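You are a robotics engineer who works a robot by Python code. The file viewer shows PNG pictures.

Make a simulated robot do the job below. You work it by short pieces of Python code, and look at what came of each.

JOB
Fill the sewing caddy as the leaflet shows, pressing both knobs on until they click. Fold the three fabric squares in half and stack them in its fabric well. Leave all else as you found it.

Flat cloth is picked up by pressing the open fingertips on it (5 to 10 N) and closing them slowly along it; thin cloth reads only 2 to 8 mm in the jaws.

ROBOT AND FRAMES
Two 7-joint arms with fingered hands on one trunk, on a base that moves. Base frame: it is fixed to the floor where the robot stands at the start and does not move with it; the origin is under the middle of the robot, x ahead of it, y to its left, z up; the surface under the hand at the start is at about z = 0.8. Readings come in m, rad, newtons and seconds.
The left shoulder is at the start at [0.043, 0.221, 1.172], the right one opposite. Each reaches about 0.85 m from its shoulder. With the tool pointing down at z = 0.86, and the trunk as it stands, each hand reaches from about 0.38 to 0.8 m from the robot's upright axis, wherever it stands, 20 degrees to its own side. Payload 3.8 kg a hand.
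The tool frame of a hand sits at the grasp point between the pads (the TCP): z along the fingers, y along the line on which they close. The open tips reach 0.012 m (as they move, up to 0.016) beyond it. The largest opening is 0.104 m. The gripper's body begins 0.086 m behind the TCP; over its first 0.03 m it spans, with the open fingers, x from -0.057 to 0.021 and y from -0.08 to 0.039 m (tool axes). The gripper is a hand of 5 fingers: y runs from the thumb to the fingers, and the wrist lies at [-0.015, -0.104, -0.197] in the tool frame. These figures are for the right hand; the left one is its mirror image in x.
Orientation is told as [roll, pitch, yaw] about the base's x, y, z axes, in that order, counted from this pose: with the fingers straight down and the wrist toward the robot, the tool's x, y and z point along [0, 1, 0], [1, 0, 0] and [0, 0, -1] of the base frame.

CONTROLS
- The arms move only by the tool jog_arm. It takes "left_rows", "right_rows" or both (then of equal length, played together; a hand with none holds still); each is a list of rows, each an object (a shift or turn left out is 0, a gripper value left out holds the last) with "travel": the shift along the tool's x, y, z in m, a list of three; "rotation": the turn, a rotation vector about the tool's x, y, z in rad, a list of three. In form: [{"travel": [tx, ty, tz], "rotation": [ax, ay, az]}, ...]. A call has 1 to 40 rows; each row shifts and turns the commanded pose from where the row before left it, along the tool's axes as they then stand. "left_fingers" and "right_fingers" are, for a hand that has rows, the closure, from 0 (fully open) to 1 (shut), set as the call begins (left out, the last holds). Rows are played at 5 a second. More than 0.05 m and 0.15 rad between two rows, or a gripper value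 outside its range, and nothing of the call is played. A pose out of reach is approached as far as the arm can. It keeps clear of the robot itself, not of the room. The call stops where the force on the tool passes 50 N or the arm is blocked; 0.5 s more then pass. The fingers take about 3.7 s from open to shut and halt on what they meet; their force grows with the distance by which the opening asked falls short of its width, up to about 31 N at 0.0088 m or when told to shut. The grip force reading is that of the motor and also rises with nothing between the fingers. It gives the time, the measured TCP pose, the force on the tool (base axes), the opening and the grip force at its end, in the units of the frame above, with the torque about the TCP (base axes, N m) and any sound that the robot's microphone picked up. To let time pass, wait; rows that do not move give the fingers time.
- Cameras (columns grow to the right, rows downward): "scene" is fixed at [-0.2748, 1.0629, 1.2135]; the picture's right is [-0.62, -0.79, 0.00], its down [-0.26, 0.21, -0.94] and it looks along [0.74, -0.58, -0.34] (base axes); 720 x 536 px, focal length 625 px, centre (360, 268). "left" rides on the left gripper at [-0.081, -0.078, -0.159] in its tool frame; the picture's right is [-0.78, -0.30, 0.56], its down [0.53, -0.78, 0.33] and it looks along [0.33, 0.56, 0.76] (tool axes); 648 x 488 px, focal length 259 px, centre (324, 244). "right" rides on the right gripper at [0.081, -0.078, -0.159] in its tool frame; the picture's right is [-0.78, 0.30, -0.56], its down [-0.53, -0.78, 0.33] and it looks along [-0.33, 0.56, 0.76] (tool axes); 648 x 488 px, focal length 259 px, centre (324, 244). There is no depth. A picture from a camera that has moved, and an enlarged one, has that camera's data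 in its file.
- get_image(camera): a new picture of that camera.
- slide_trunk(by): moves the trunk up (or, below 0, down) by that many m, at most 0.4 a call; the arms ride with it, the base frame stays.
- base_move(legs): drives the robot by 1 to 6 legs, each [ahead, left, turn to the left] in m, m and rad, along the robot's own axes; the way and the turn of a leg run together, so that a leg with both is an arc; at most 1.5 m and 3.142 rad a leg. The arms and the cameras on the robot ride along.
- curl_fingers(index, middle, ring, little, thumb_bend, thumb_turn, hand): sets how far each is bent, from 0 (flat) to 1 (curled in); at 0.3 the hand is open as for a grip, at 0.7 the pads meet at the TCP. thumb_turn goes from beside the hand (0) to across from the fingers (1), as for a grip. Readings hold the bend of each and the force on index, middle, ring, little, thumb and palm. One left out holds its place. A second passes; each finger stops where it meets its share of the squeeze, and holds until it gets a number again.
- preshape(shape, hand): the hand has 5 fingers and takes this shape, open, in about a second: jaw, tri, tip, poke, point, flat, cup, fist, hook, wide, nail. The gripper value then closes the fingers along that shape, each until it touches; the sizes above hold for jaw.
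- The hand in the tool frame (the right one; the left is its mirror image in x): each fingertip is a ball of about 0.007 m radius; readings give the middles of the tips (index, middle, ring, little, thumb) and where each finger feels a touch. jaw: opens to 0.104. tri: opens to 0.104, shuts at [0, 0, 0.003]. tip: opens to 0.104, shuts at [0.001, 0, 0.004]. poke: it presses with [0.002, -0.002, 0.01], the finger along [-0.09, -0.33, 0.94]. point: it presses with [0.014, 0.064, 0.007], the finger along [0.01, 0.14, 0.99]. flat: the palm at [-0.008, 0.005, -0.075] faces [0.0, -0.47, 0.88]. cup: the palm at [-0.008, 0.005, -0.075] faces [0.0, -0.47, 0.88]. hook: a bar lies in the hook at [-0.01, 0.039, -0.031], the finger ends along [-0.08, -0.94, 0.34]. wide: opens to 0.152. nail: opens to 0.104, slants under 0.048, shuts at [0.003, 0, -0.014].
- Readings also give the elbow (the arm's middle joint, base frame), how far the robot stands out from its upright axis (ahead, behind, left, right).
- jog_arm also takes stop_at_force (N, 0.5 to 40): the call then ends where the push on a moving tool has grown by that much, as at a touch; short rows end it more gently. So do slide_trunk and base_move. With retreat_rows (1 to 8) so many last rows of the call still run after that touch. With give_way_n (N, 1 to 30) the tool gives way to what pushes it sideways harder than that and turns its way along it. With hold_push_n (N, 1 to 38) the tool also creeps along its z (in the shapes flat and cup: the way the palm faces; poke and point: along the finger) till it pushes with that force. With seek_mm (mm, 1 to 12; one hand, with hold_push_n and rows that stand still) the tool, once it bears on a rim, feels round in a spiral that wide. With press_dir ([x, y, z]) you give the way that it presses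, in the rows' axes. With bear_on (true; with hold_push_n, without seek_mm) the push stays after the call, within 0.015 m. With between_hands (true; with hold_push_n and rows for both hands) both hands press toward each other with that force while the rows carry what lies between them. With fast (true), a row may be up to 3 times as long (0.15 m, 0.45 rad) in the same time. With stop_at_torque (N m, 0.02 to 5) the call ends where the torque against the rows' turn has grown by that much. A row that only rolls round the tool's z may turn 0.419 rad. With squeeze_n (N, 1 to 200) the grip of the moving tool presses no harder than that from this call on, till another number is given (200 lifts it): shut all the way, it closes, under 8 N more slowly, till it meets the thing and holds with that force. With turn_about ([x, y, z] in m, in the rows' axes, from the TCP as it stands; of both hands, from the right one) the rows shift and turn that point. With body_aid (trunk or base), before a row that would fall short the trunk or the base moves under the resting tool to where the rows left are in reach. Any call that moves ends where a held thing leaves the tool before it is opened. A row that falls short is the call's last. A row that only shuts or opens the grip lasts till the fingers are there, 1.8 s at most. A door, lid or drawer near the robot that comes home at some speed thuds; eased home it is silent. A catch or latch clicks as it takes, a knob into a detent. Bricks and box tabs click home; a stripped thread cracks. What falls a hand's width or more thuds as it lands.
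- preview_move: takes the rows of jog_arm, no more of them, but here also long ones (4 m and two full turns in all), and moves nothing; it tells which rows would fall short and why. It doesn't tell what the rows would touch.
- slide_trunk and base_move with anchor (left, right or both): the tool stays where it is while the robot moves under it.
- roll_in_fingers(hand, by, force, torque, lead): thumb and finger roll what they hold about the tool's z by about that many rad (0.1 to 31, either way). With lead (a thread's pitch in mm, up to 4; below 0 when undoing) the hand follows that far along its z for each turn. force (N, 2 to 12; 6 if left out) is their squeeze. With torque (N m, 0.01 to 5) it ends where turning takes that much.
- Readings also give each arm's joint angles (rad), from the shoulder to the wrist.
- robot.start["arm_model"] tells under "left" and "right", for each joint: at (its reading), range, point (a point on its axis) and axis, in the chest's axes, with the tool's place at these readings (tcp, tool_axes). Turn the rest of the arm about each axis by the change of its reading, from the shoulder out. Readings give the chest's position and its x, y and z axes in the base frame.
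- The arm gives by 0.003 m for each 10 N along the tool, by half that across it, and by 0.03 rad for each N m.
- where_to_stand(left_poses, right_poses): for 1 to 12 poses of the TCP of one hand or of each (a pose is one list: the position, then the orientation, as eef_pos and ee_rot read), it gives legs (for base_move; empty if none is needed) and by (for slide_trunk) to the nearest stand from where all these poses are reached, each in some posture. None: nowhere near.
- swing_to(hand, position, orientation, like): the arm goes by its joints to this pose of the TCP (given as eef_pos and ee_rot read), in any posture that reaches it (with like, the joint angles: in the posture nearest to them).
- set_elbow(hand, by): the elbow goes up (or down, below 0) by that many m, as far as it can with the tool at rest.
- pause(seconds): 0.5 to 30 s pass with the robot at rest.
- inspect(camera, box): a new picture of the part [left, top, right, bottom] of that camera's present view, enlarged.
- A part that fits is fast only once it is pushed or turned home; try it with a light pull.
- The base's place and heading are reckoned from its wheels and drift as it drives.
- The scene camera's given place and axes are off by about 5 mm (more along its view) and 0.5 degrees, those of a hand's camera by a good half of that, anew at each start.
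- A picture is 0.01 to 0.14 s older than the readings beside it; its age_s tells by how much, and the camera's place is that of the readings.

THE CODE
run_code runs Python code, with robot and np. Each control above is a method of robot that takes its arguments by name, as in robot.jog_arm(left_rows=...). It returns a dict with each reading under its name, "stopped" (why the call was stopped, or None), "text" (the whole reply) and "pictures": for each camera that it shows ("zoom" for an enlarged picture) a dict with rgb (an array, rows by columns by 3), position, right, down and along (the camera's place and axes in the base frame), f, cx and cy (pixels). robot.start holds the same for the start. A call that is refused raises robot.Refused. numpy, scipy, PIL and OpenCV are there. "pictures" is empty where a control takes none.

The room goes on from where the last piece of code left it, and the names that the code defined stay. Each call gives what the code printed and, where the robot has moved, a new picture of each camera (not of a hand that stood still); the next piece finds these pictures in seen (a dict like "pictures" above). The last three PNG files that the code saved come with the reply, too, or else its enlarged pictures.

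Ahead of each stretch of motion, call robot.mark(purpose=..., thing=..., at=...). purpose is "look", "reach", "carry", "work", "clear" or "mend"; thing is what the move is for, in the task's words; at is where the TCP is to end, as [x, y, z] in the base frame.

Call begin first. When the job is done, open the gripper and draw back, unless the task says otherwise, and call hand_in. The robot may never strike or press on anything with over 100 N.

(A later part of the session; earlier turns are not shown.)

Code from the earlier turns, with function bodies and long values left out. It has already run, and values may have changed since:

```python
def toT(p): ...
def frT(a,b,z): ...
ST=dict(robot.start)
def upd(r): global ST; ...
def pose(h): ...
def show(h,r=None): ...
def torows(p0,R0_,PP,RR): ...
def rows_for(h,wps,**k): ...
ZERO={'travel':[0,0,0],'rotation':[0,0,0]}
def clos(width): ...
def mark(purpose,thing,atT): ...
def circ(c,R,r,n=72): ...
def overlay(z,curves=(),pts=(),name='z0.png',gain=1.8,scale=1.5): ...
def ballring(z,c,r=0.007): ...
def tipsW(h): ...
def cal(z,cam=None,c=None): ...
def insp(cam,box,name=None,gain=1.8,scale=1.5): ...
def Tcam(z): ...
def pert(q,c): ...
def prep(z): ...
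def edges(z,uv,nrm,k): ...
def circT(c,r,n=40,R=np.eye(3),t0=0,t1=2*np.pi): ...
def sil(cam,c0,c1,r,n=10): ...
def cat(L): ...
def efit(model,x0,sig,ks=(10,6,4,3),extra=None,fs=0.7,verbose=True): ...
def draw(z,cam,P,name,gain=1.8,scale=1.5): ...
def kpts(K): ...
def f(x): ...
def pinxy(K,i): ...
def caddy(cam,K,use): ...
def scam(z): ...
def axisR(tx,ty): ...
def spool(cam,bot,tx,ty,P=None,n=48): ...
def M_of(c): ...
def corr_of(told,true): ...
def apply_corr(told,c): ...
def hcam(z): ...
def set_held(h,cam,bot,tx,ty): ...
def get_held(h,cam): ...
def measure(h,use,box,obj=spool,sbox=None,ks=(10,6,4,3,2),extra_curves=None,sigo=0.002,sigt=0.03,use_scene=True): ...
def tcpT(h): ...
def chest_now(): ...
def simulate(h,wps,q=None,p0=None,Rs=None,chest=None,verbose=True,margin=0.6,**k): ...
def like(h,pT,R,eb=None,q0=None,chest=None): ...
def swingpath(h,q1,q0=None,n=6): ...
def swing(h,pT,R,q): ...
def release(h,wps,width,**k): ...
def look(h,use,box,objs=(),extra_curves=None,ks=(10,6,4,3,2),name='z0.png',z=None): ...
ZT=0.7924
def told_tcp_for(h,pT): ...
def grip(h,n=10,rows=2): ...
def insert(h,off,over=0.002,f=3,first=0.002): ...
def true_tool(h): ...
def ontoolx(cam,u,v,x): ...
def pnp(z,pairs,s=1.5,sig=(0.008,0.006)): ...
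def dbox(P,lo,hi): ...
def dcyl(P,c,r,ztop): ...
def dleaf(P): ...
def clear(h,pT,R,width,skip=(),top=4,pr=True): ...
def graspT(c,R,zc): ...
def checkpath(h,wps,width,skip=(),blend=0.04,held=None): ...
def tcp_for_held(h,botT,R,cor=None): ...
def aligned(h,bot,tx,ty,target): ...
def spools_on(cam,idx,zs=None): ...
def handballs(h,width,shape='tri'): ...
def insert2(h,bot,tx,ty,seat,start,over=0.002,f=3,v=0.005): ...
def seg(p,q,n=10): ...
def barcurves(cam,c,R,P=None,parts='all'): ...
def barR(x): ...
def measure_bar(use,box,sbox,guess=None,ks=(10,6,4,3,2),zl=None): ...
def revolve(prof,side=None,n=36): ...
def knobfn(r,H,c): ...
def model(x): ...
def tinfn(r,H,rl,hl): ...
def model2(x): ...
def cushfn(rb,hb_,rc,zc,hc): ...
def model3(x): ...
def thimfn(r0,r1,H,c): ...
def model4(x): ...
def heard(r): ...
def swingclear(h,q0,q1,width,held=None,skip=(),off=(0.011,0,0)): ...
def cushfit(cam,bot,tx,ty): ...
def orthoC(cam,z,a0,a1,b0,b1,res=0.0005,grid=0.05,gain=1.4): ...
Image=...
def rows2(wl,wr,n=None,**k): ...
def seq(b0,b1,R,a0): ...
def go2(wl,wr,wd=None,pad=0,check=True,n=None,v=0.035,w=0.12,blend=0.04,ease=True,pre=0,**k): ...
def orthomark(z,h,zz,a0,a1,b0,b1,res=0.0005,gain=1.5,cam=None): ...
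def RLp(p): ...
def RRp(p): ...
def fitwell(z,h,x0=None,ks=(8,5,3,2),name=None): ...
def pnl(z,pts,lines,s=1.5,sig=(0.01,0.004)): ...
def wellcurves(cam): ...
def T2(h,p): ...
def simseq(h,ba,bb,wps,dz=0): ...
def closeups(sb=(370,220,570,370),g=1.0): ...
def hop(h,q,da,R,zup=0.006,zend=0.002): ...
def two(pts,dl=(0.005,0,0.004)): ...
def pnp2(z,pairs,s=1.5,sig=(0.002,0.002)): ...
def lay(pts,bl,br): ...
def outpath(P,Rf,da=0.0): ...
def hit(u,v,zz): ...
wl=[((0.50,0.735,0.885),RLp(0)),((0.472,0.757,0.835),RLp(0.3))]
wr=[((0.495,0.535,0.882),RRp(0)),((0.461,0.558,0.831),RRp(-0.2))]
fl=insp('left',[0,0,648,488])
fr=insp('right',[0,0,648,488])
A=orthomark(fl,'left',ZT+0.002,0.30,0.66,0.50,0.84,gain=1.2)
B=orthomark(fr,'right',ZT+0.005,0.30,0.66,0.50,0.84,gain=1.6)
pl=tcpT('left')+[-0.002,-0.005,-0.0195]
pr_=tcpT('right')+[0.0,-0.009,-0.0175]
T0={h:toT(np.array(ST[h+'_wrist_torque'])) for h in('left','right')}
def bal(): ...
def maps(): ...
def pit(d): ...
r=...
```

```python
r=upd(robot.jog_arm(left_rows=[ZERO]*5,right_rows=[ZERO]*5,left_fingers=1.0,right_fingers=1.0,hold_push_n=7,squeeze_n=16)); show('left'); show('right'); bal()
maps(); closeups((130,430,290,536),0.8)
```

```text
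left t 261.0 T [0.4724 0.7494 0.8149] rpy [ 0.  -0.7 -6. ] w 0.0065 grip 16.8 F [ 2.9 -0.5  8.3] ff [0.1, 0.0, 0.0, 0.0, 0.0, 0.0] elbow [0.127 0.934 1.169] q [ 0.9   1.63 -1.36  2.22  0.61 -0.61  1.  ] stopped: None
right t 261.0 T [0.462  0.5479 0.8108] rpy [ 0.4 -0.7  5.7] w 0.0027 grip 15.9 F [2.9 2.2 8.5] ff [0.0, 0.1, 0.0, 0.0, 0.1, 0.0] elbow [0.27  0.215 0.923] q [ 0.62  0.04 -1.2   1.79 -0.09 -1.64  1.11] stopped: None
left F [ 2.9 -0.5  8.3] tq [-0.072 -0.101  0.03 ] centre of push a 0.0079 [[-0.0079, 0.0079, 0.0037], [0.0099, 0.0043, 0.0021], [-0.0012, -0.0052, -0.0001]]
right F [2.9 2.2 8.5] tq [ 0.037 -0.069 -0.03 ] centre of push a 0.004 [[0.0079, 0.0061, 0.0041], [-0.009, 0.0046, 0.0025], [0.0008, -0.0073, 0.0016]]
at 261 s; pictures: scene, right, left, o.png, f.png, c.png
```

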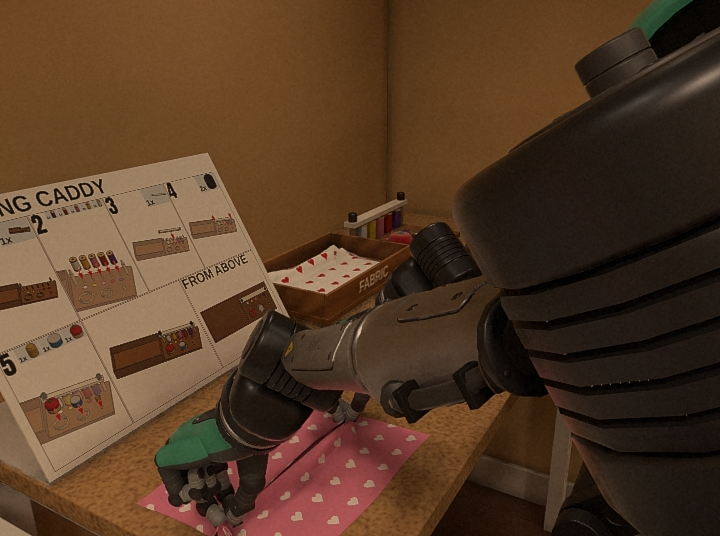

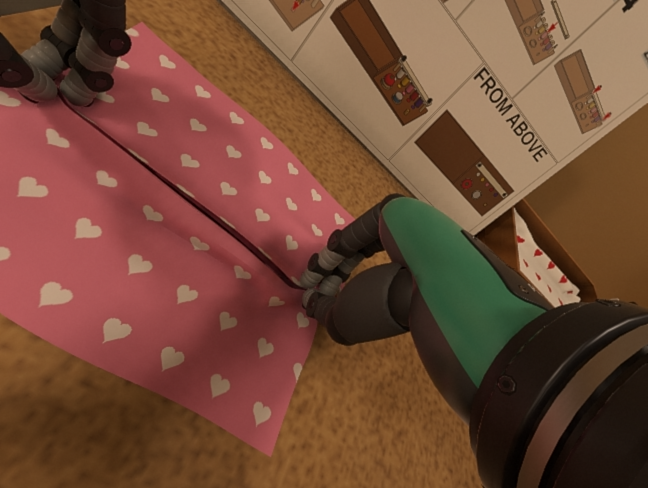

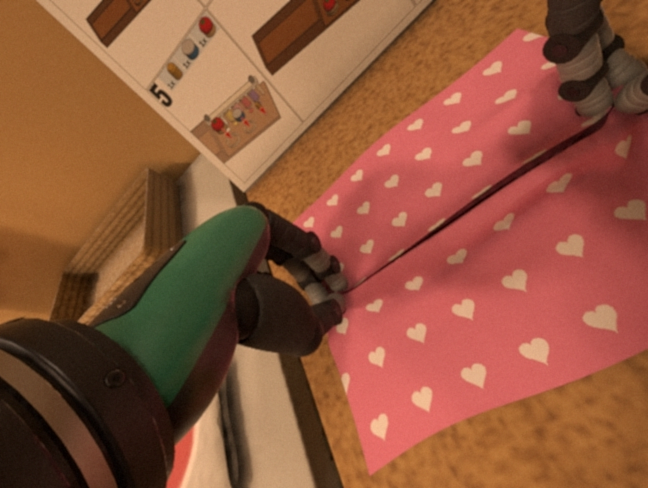

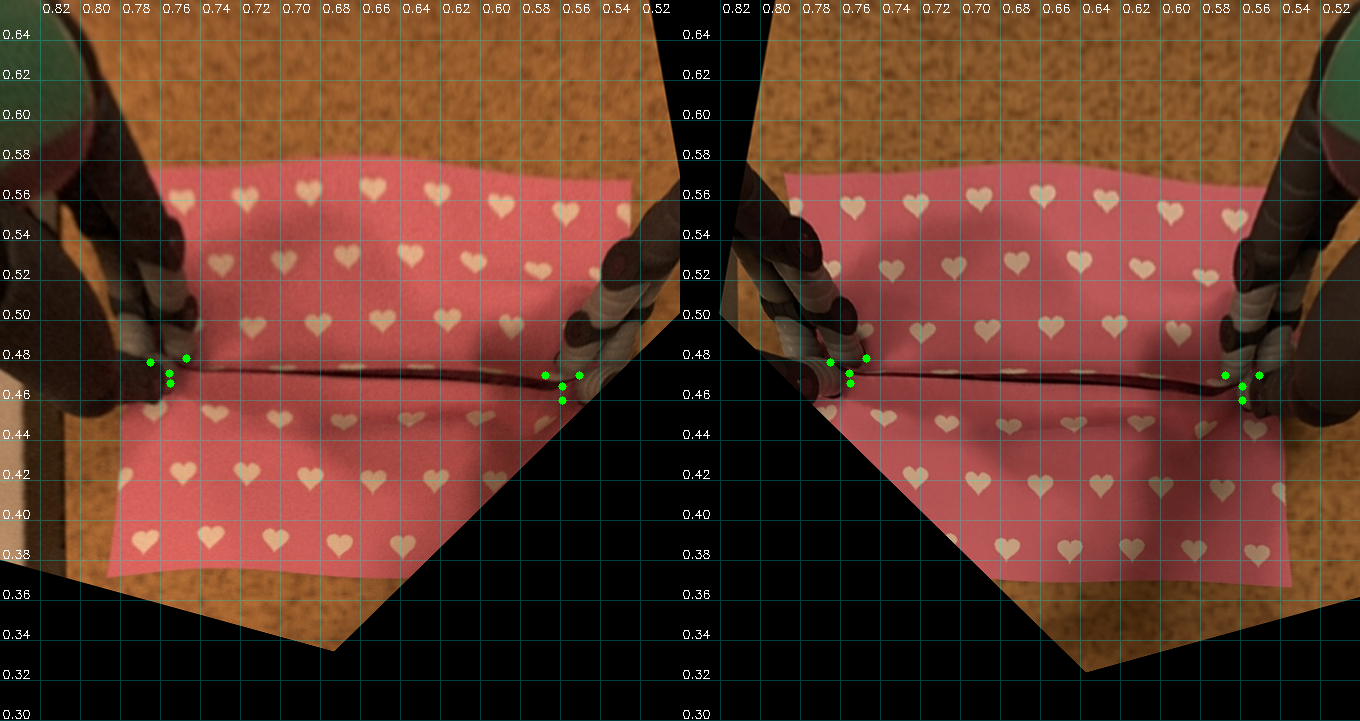

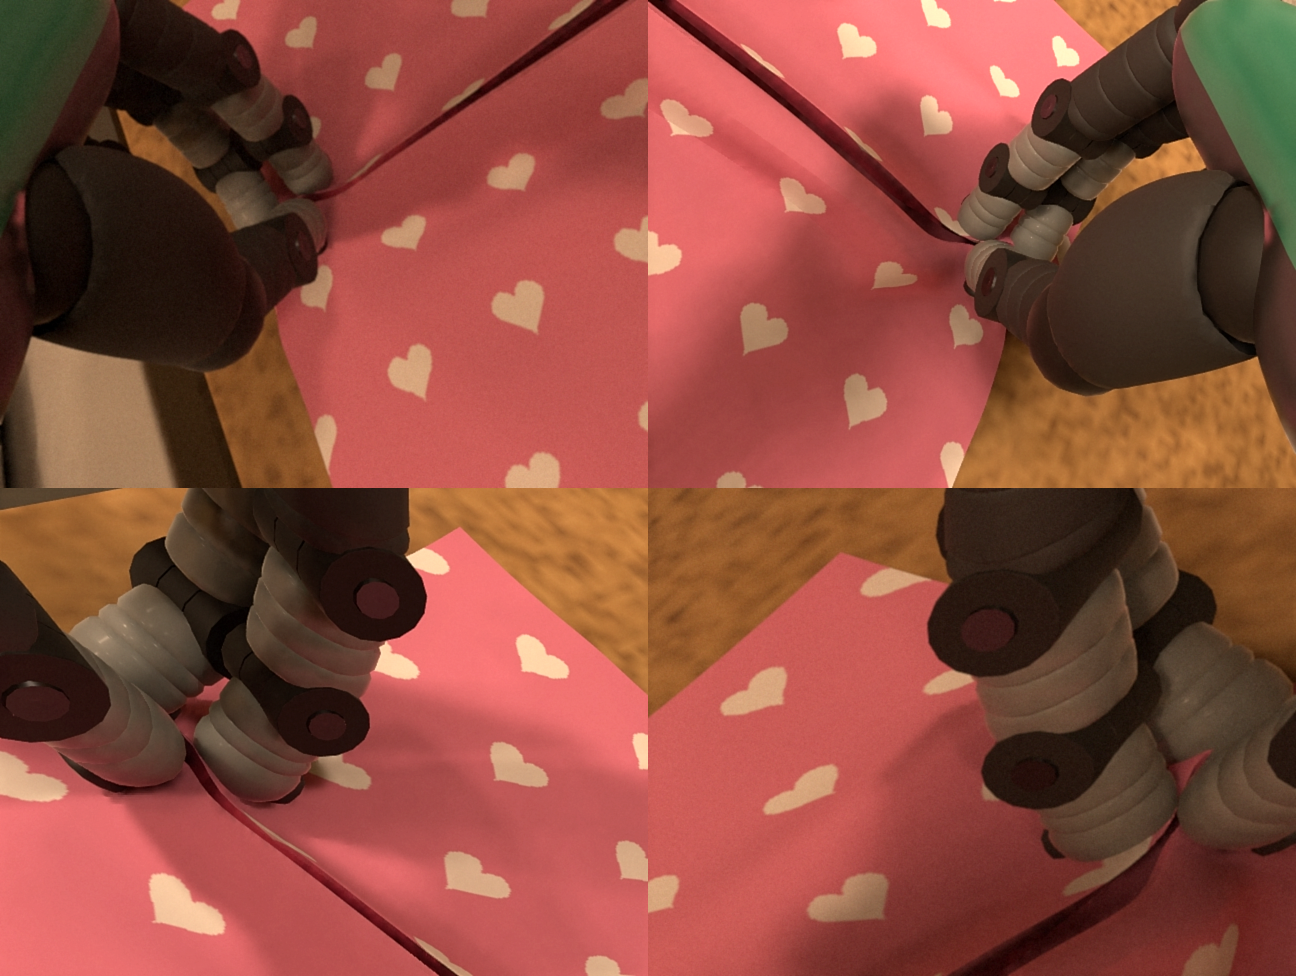

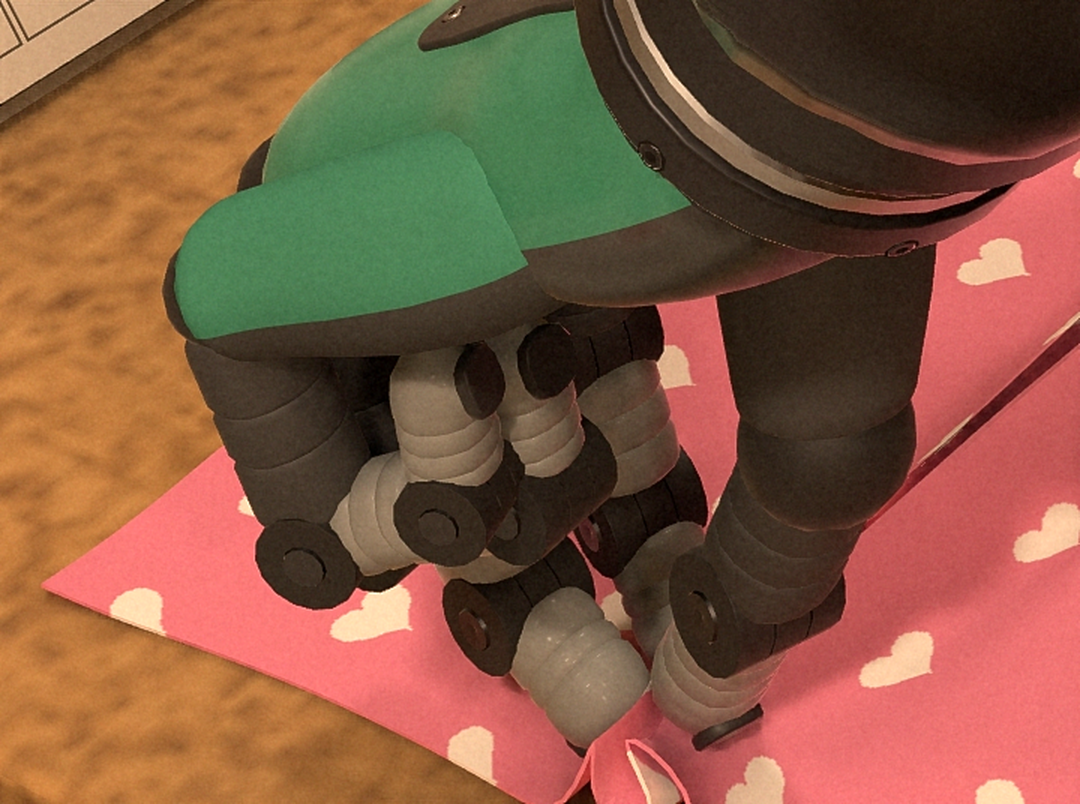

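```python
ql=tcpT('left'); qr=tcpT('right')
mark('carry','pink fabric square',(0.76,0.185,0.85))
r=go2([(ql+[0.001,0,0.016],RLp(0))],[(qr+[0.001,0,0.016],RRp(0))],n=4)
print(ST['left_fingertips'],ST['right_fingertips'])
maps(); closeups((130,410,290,536),0.8)
```

```text
left t 262.4 T [0.4716 0.7505 0.8268] rpy [-0.3  0.5 -6. ] w 0.0011 grip 16.1 F [0.2 0.  0.2] ff [0.1, 0.0, 0.1, 0.1, 0.0, 0.1] elbow [0.123 0.935 1.174] q [ 0.92  1.65 -1.33  2.24  0.71 -0.64  0.93] stopped: None
right t 262.4 T [0.4611 0.5478 0.823 ] rpy [-0.2  0.4  6.1] w 0.0 grip 16.6 F [-0.1  0.7  0.4] ff [0.1, 0.1, 0.1, 0.1, 0.1, 0.1] elbow [0.274 0.22  0.925] q [ 0.64  0.03 -1.18  1.8  -0.07 -1.68  1.08] stopped: None
[]
[[-0.0079, 0.0071, 0.0042], [0.0095, 0.0049, 0.0025], [0.0252, -0.0053, -0.065], [0.0371, -0.0055, -0.0695], [-0.0002, -0.0051, 0.0011]] [[0.0101, 0.0031, 0.0045], [-0.0082, 0.0042, 0.0014], [-0.025, -0.004, -0.0641], [-0.0379, -0.0061, -0.0709], [0.0011, -0.007, 0.0017]]
at 262 s; pictures: scene, right, left, o.png, f.png, c.png
```

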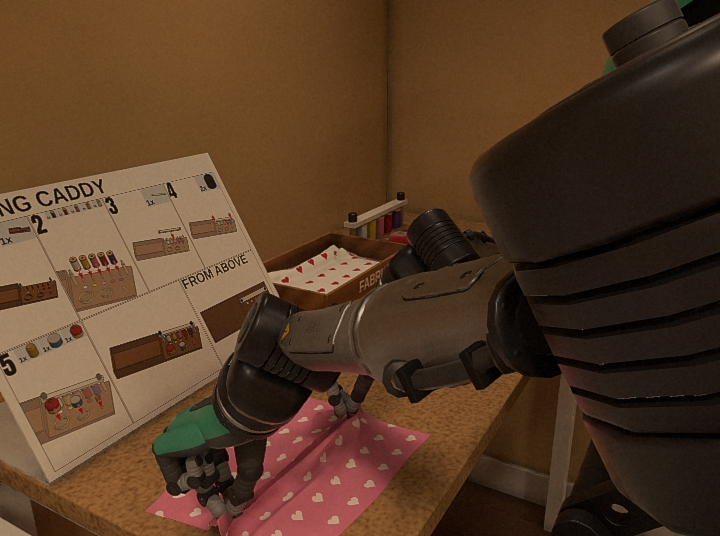

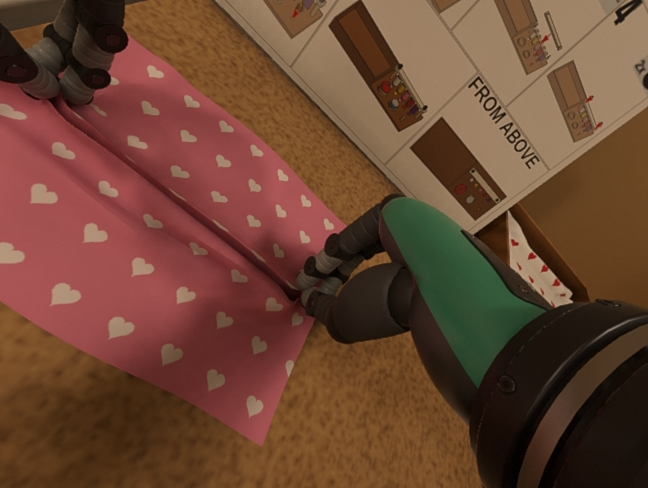

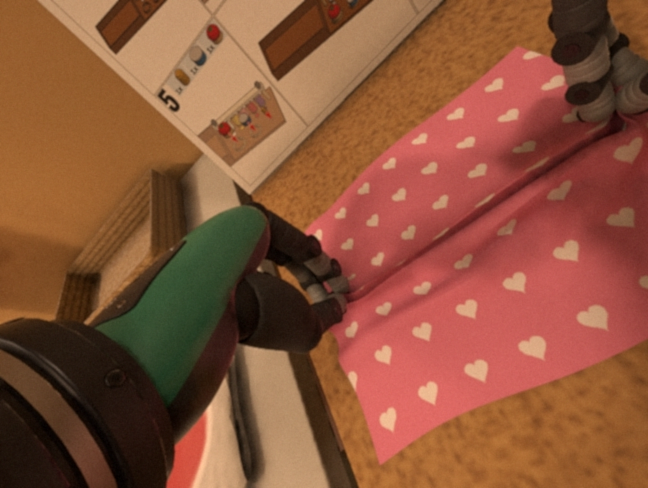

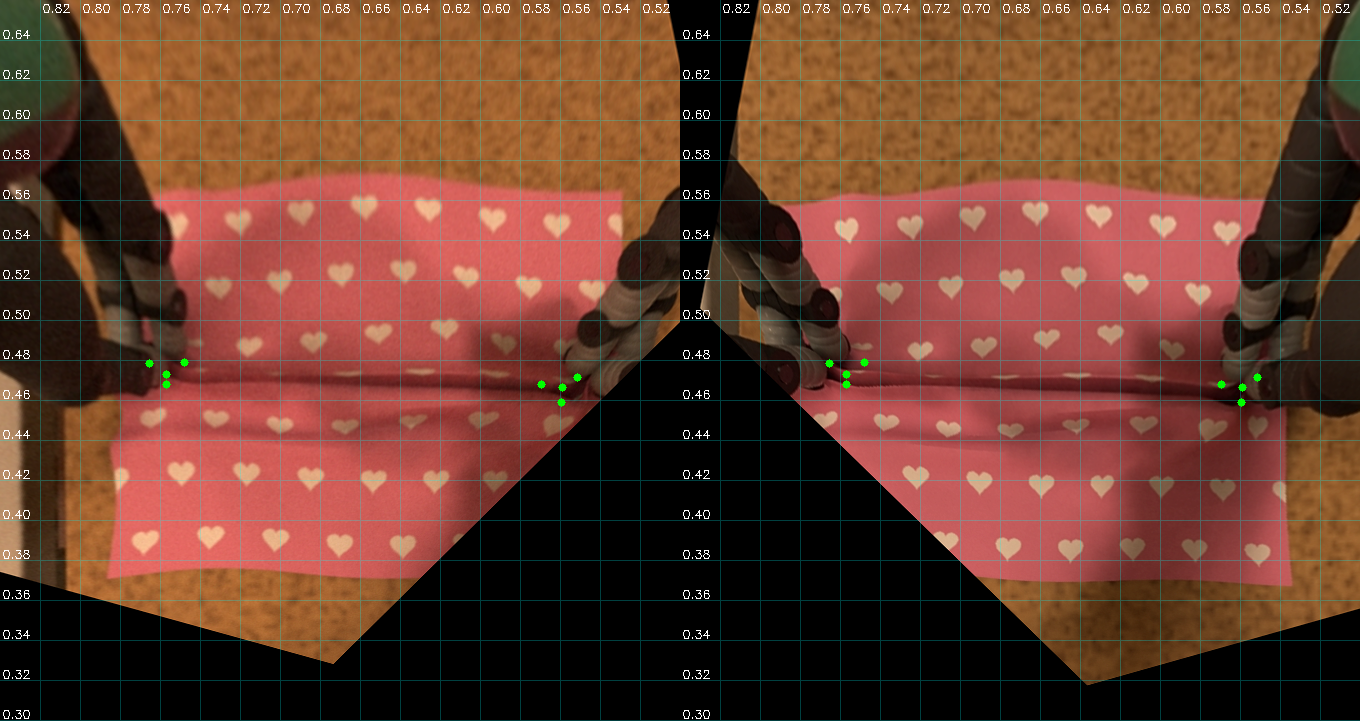

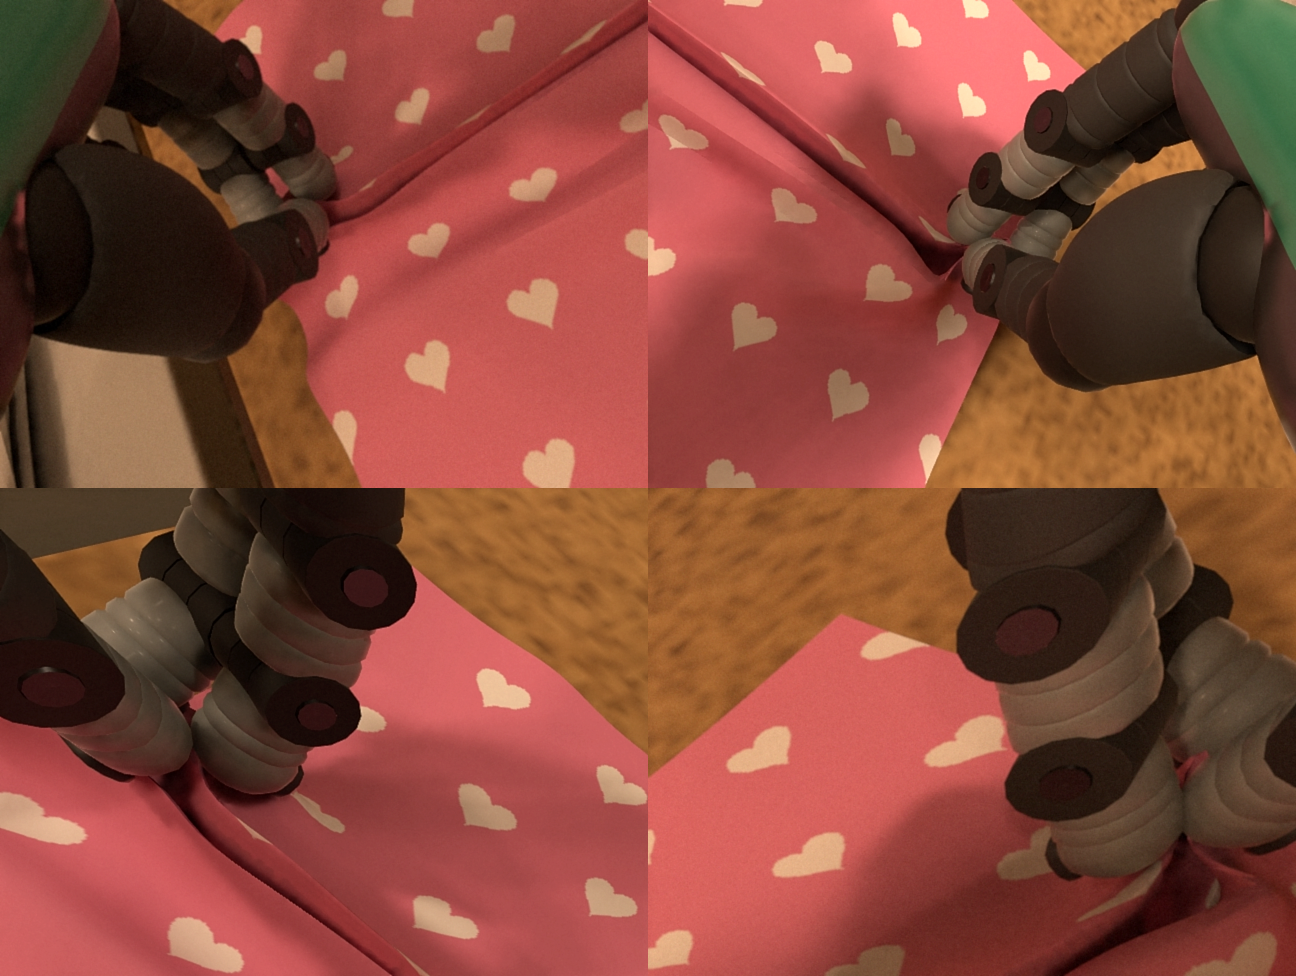

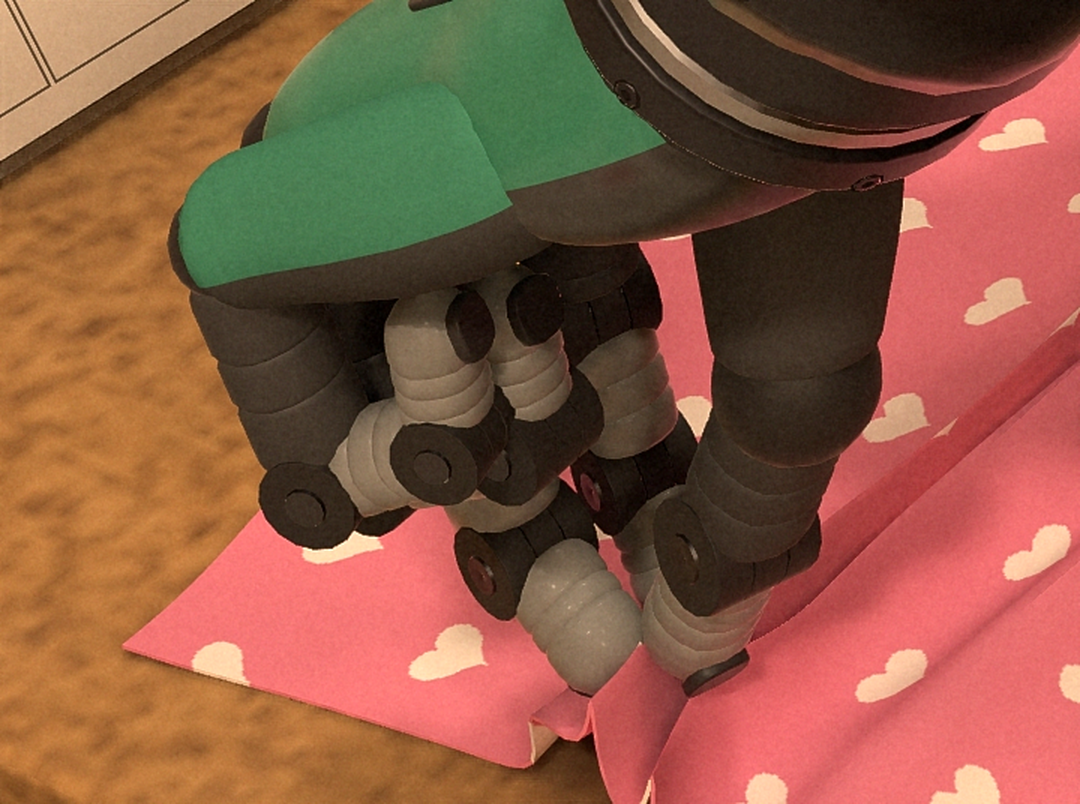

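```python
ql=tcpT('left'); qr=tcpT('right')
mark('mend','pink fabric square',(ql+qr)/2+[-0.006,0,-0.012])
def setdown(h,q,da,zt,R):
    p0,Rr=pose(h); pts=[q,q+[0,0,0.001],q+[da*0.3,0,0.002],q+[da*0.7,0,0.002],q+[da,0,0.001],np.r_[q[0]+da,q[1],(q[2]+zt)/2],np.r_[q[0]+da,q[1],zt]]
    return torows(p0,Rr,[frT(*p) for p in pts],[R]*len(pts))
r=upd(robot.jog_arm(left_rows=setdown('left',ql,-0.007,0.8165,RLp(0)),right_rows=setdown('right',qr,-0.005,0.8125,RRp(0.3)),left_fingers=clos(0.044),right_fingers=clos(0.044))); show('left'); show('right')
r=upd(robot.jog_arm(left_rows=[ZERO]*4,right_rows=[ZERO]*4,hold_push_n=6)); show('left'); show('right'); c=bal()
maps(); insp('scene',(130,410,290,536),'c.png',gain=1.6);
```

```text
left t 264.3 T [0.4646 0.7505 0.8171] rpy [-0.   0.1 -6. ] w 0.0441 grip 0.1 F [0.2 0.3 0.6] ff [0.0, 0.1, 0.1, 0.0, 0.0, 0.0] elbow [0.122 0.935 1.175] q [ 0.89  1.66 -1.36  2.25  0.63 -0.62  0.99] stopped: None
right t 264.3 T [0.4565 0.5475 0.8122] rpy [-0.4 -0.2  6.1] w 0.0437 grip 0.0 F [-0.1 -0.2  0.3] ff [0.1, 0.0, 0.1, 0.0, 0.0, 0.1] elbow [0.268 0.217 0.922] q [ 0.62  0.04 -1.2   1.8  -0.1  -1.66  1.1 ] stopped: None
left t 265.6 T [0.4651 0.7505 0.815 ] rpy [ 0.1 -0.2 -6. ] w 0.0445 grip 0.0 F [0.6 0.6 5.1] ff [0.0, 0.1, 0.1, 0.0, 0.0, 0.0] elbow [0.123 0.935 1.173] q [ 0.89  1.65 -1.36  2.24  0.61 -0.61  1.  ] stopped: None
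right t 265.6 T [0.4567 0.5479 0.8106] rpy [-0.3 -0.1  6.1] w 0.0441 grip 0.1 F [-0.3  0.   6.5] ff [0.0, 0.0, 0.0, 0.1, 0.1, 0.0] elbow [0.268 0.217 0.922] q [ 0.62  0.04 -1.2   1.79 -0.1  -1.66  1.1 ] stopped: None
left F [0.6 0.6 5.1] tq [-0.005 -0.095  0.03 ] centre of push a 0.0172 [[-0.0089, 0.0295, 0.0035], [0.0078, 0.029, 0.0045], [-0.0003, -0.0301, 0.0036]]
right F [-0.3  0.   6.5] tq [0.033 0.138 0.02 ] centre of push a -0.0206 [[0.0092, 0.029, 0.0043], [-0.0093, 0.0292, 0.0044], [0.0002, -0.0301, 0.0029]]
at 266 s; pictures: scene, right, left, o.png, c.png
```

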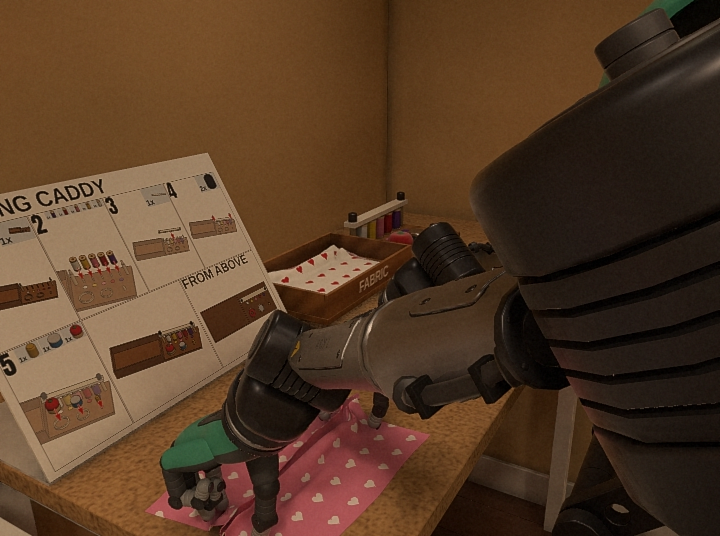

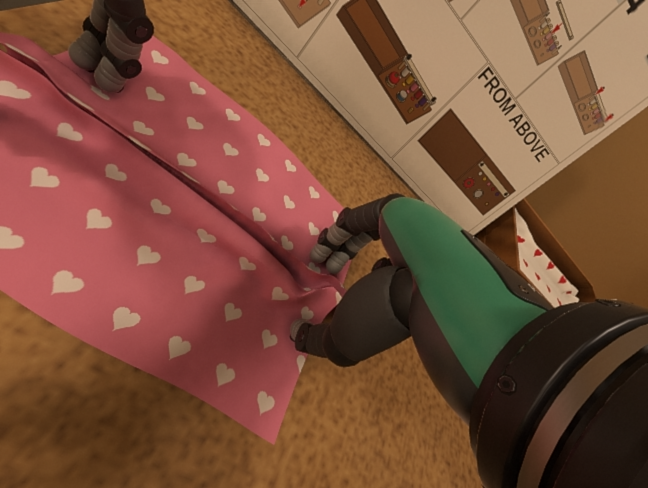

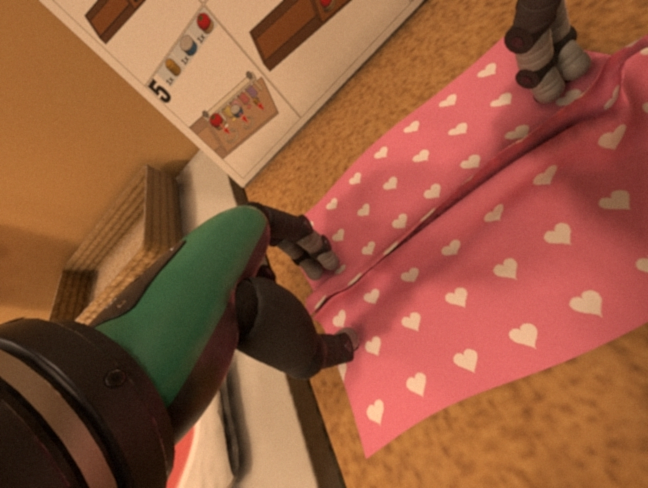

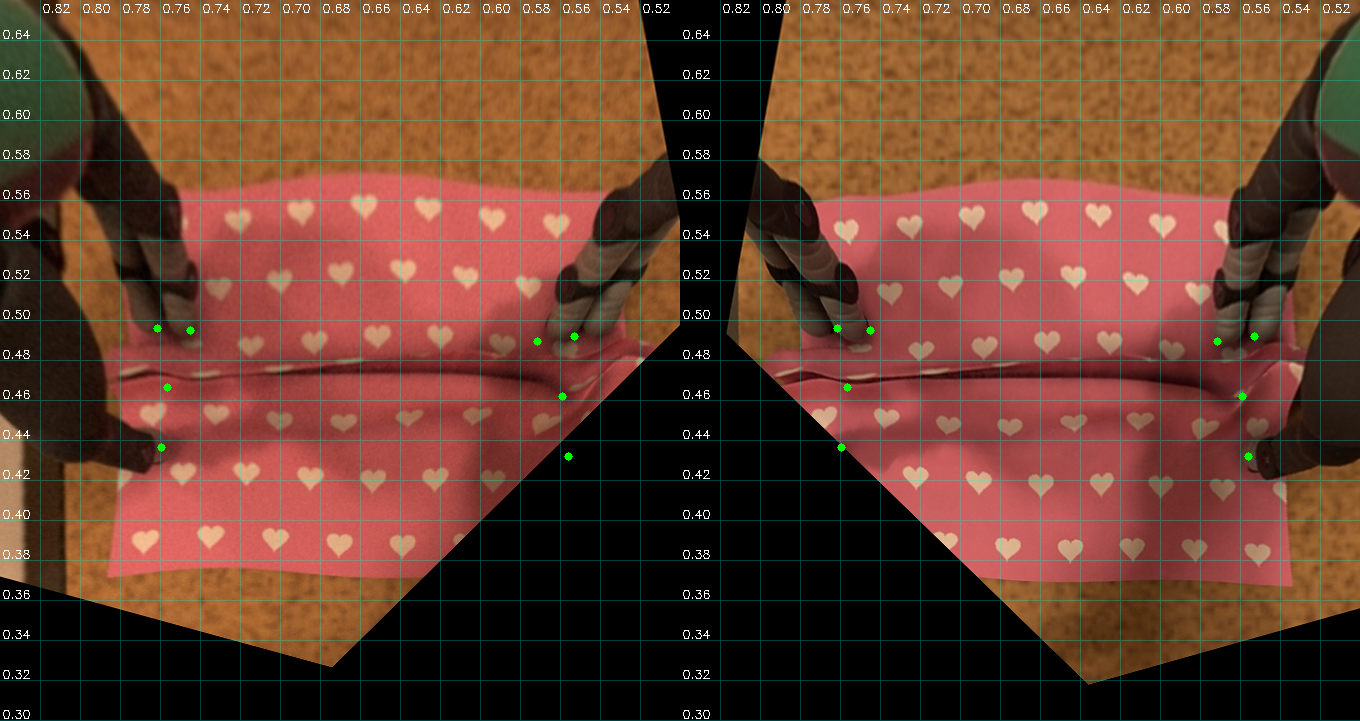

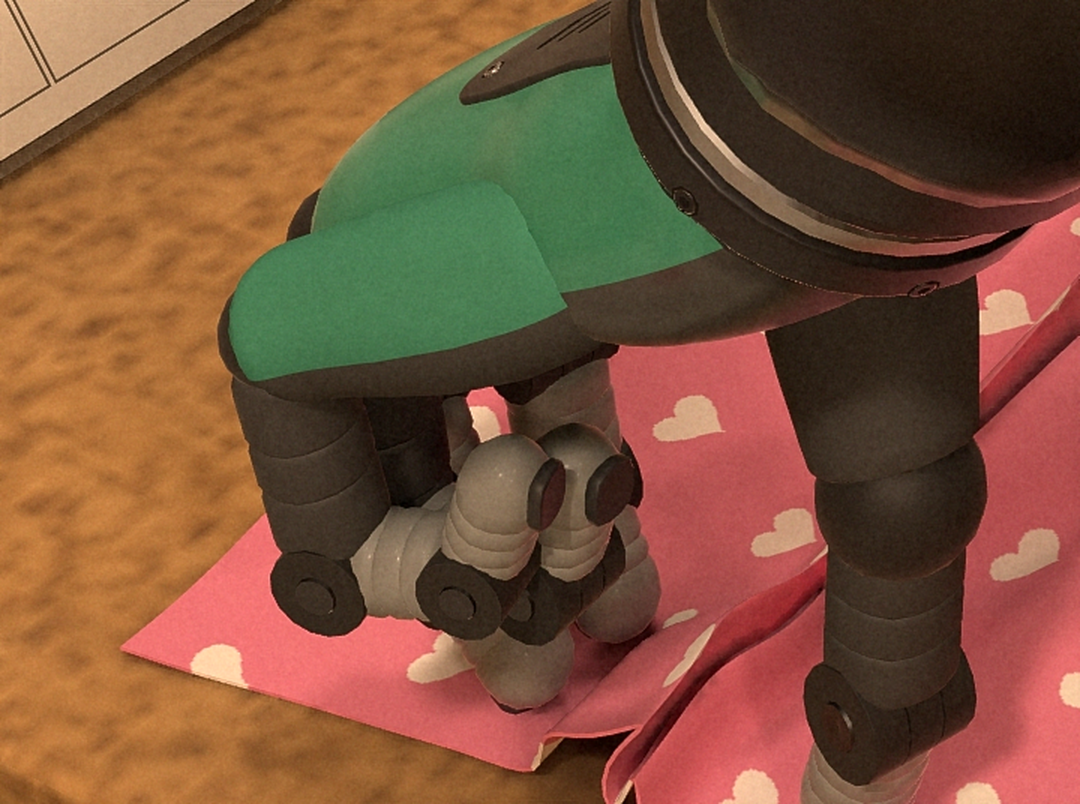

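```python
r=upd(robot.jog_arm(left_rows=[pit(0.4)]+[ZERO]*10,right_rows=[pit(-0.5)]+[ZERO]*10,left_fingers=clos(0.102),right_fingers=clos(0.102),hold_push_n=5)); show('left'); show('right'); c=bal()
maps(); insp('scene',(110,380,330,536),'c.png',gain=1.6);
```

```text
left t 268.3 T [0.4667 0.7498 0.8143] rpy [ 0.5 -1.1 -6.2] w 0.1011 grip 0.0 F [2.8 0.3 6.7] ff [0.0, 0.2, 0.0, 0.1, 0.1, 0.0] elbow [0.123 0.935 1.173] q [ 0.88  1.65 -1.36  2.25  0.57 -0.61  1.03] stopped: None
right t 268.3 T [0.4582 0.5472 0.8098] rpy [-0.4 -0.5  6.2] w 0.1003 grip 0.0 F [3.4 0.3 5.1] ff [0.0, 0.0, 0.1, 0.0, 0.0, 0.0] elbow [0.268 0.216 0.922] q [ 0.62  0.04 -1.2   1.79 -0.1  -1.65  1.1 ] stopped: None
left F [2.8 0.3 6.7] tq [-0.002 -0.386  0.   ] centre of push a 0.0526 [[-0.0095, 0.0556, 0.004], [0.0092, 0.0568, 0.0036], [0.0002, -0.0579, 0.002]]
right F [3.4 0.3 5.1] tq [ 0.052 -0.332  0.11 ] centre of push a 0.057 [[0.0092, 0.0581, 0.0033], [-0.0094, 0.0583, 0.0038], [0.0003, -0.0592, 0.0021]]
at 268 s; pictures: scene, right, left, o.png, c.png
```

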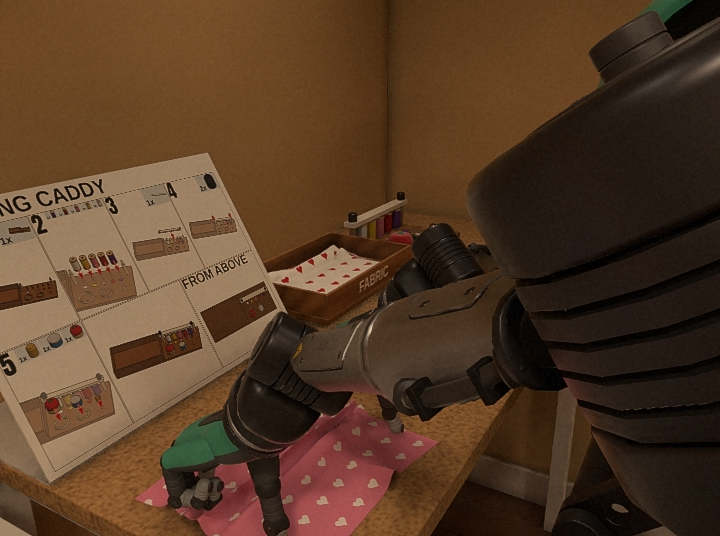

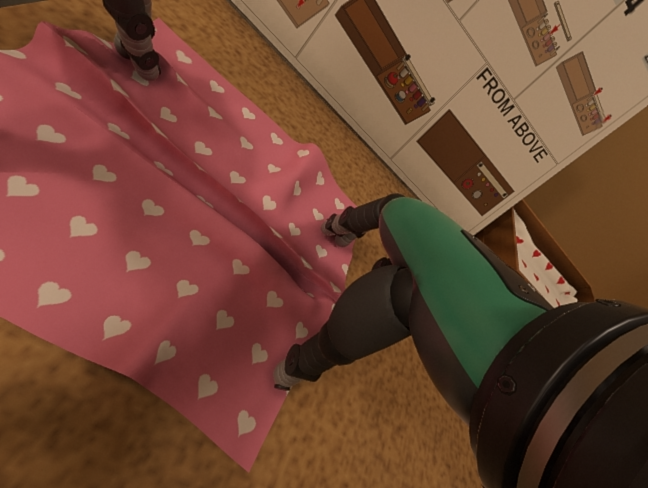

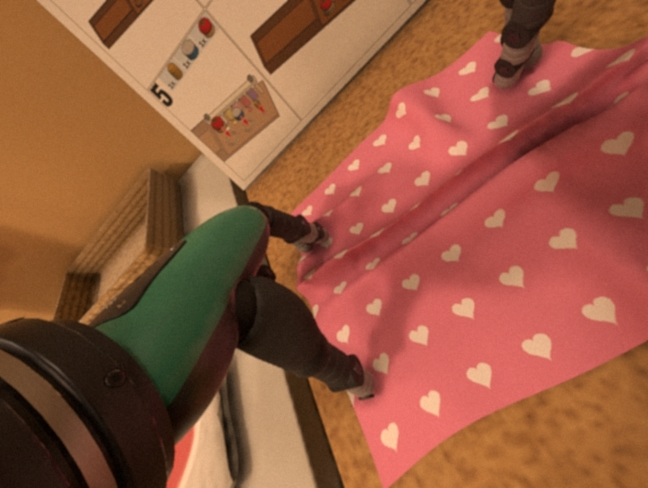

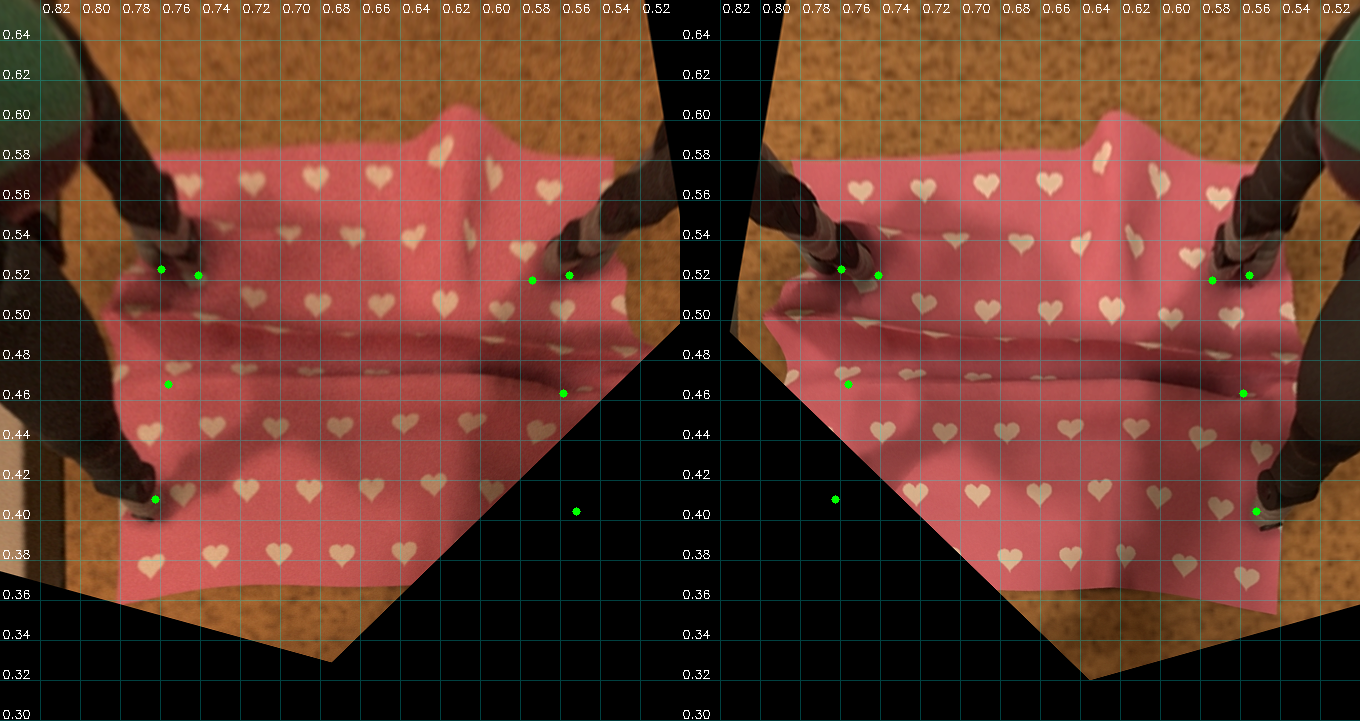

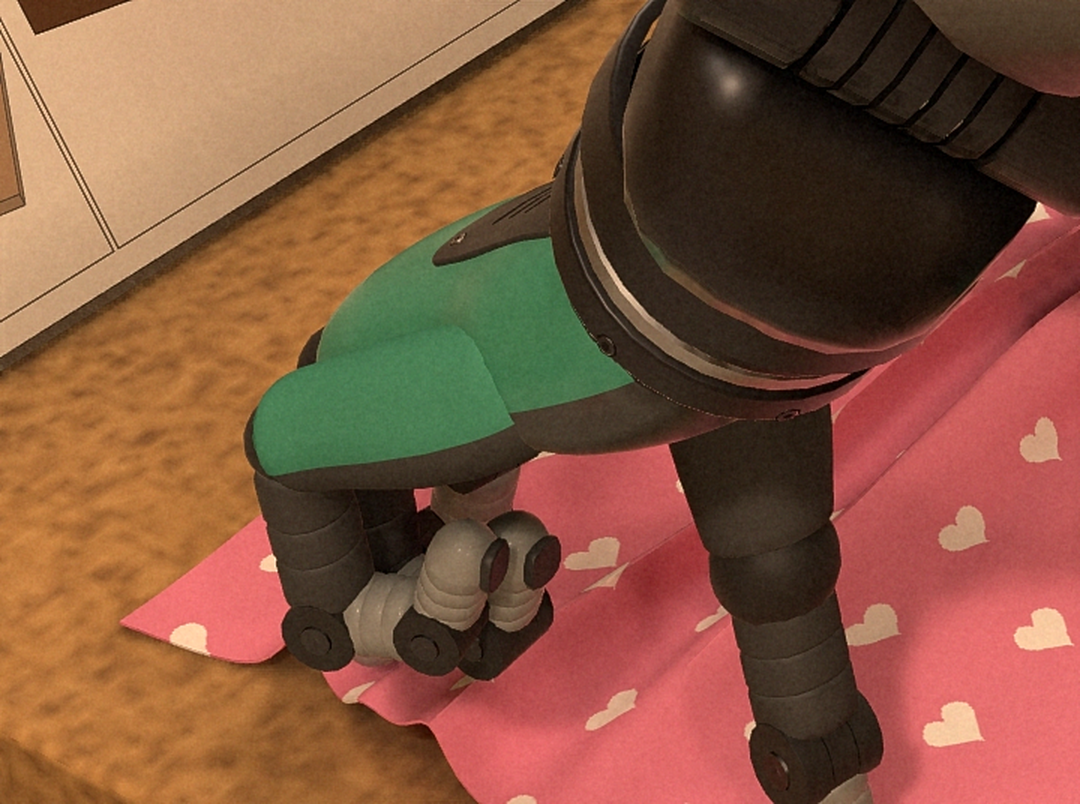

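```python
ql=tcpT('left'); qr=tcpT('right')
r=go2([(ql+[0.004,0.001,0.002],RLp(-2)),(ql+[0.034,0.006,0.002],RLp(-2))],[(qr+[0.004,-0.001,0.002],RRp(-2)),(qr+[0.034,-0.007,0.002],RRp(-2))],n=7,blend=0.003,hold_push_n=4,check=False); c=bal()
maps()
```

```text
left t 270.2 T [0.4982 0.7567 0.8183] rpy [-0.1  2.4 -6.1] w 0.0977 grip 0.1 F [-0.6  0.3  1.7] ff [0.0, 0.1, 0.0, 0.0, 0.0, 0.0] elbow [0.145 0.933 1.155] q [ 0.92  1.55 -1.29  2.12  0.83 -0.68  0.8 ] stopped: None
right t 270.2 T [0.4899 0.5402 0.8114] rpy [-0.1  2.5  5.9] w 0.1034 grip 0.0 F [-1.2 -0.4  2.5] ff [0.1, 0.0, 0.1, 0.0, 0.0, 0.0] elbow [0.279 0.22  0.929] q [ 0.66  0.02 -1.12  1.72 -0.02 -1.62  1.03] stopped: None
[]
left F [-0.6  0.3  1.7] tq [-0.039 -0.071 -0.04 ] centre of push a 0.046 [[-0.0082, 0.0539, 0.0036], [0.0105, 0.0616, 0.0047], [-0.0002, -0.0586, 0.0026]]
right F [-1.2 -0.4  2.5] tq [ 0.043 -0.081  0.04 ] centre of push a 0.0385 [[0.0092, 0.0581, 0.0033], [-0.0098, 0.0644, 0.0029], [0.0003, -0.0592, 0.0021]]
at 270 s; pictures: scene, right, left, o.png
```

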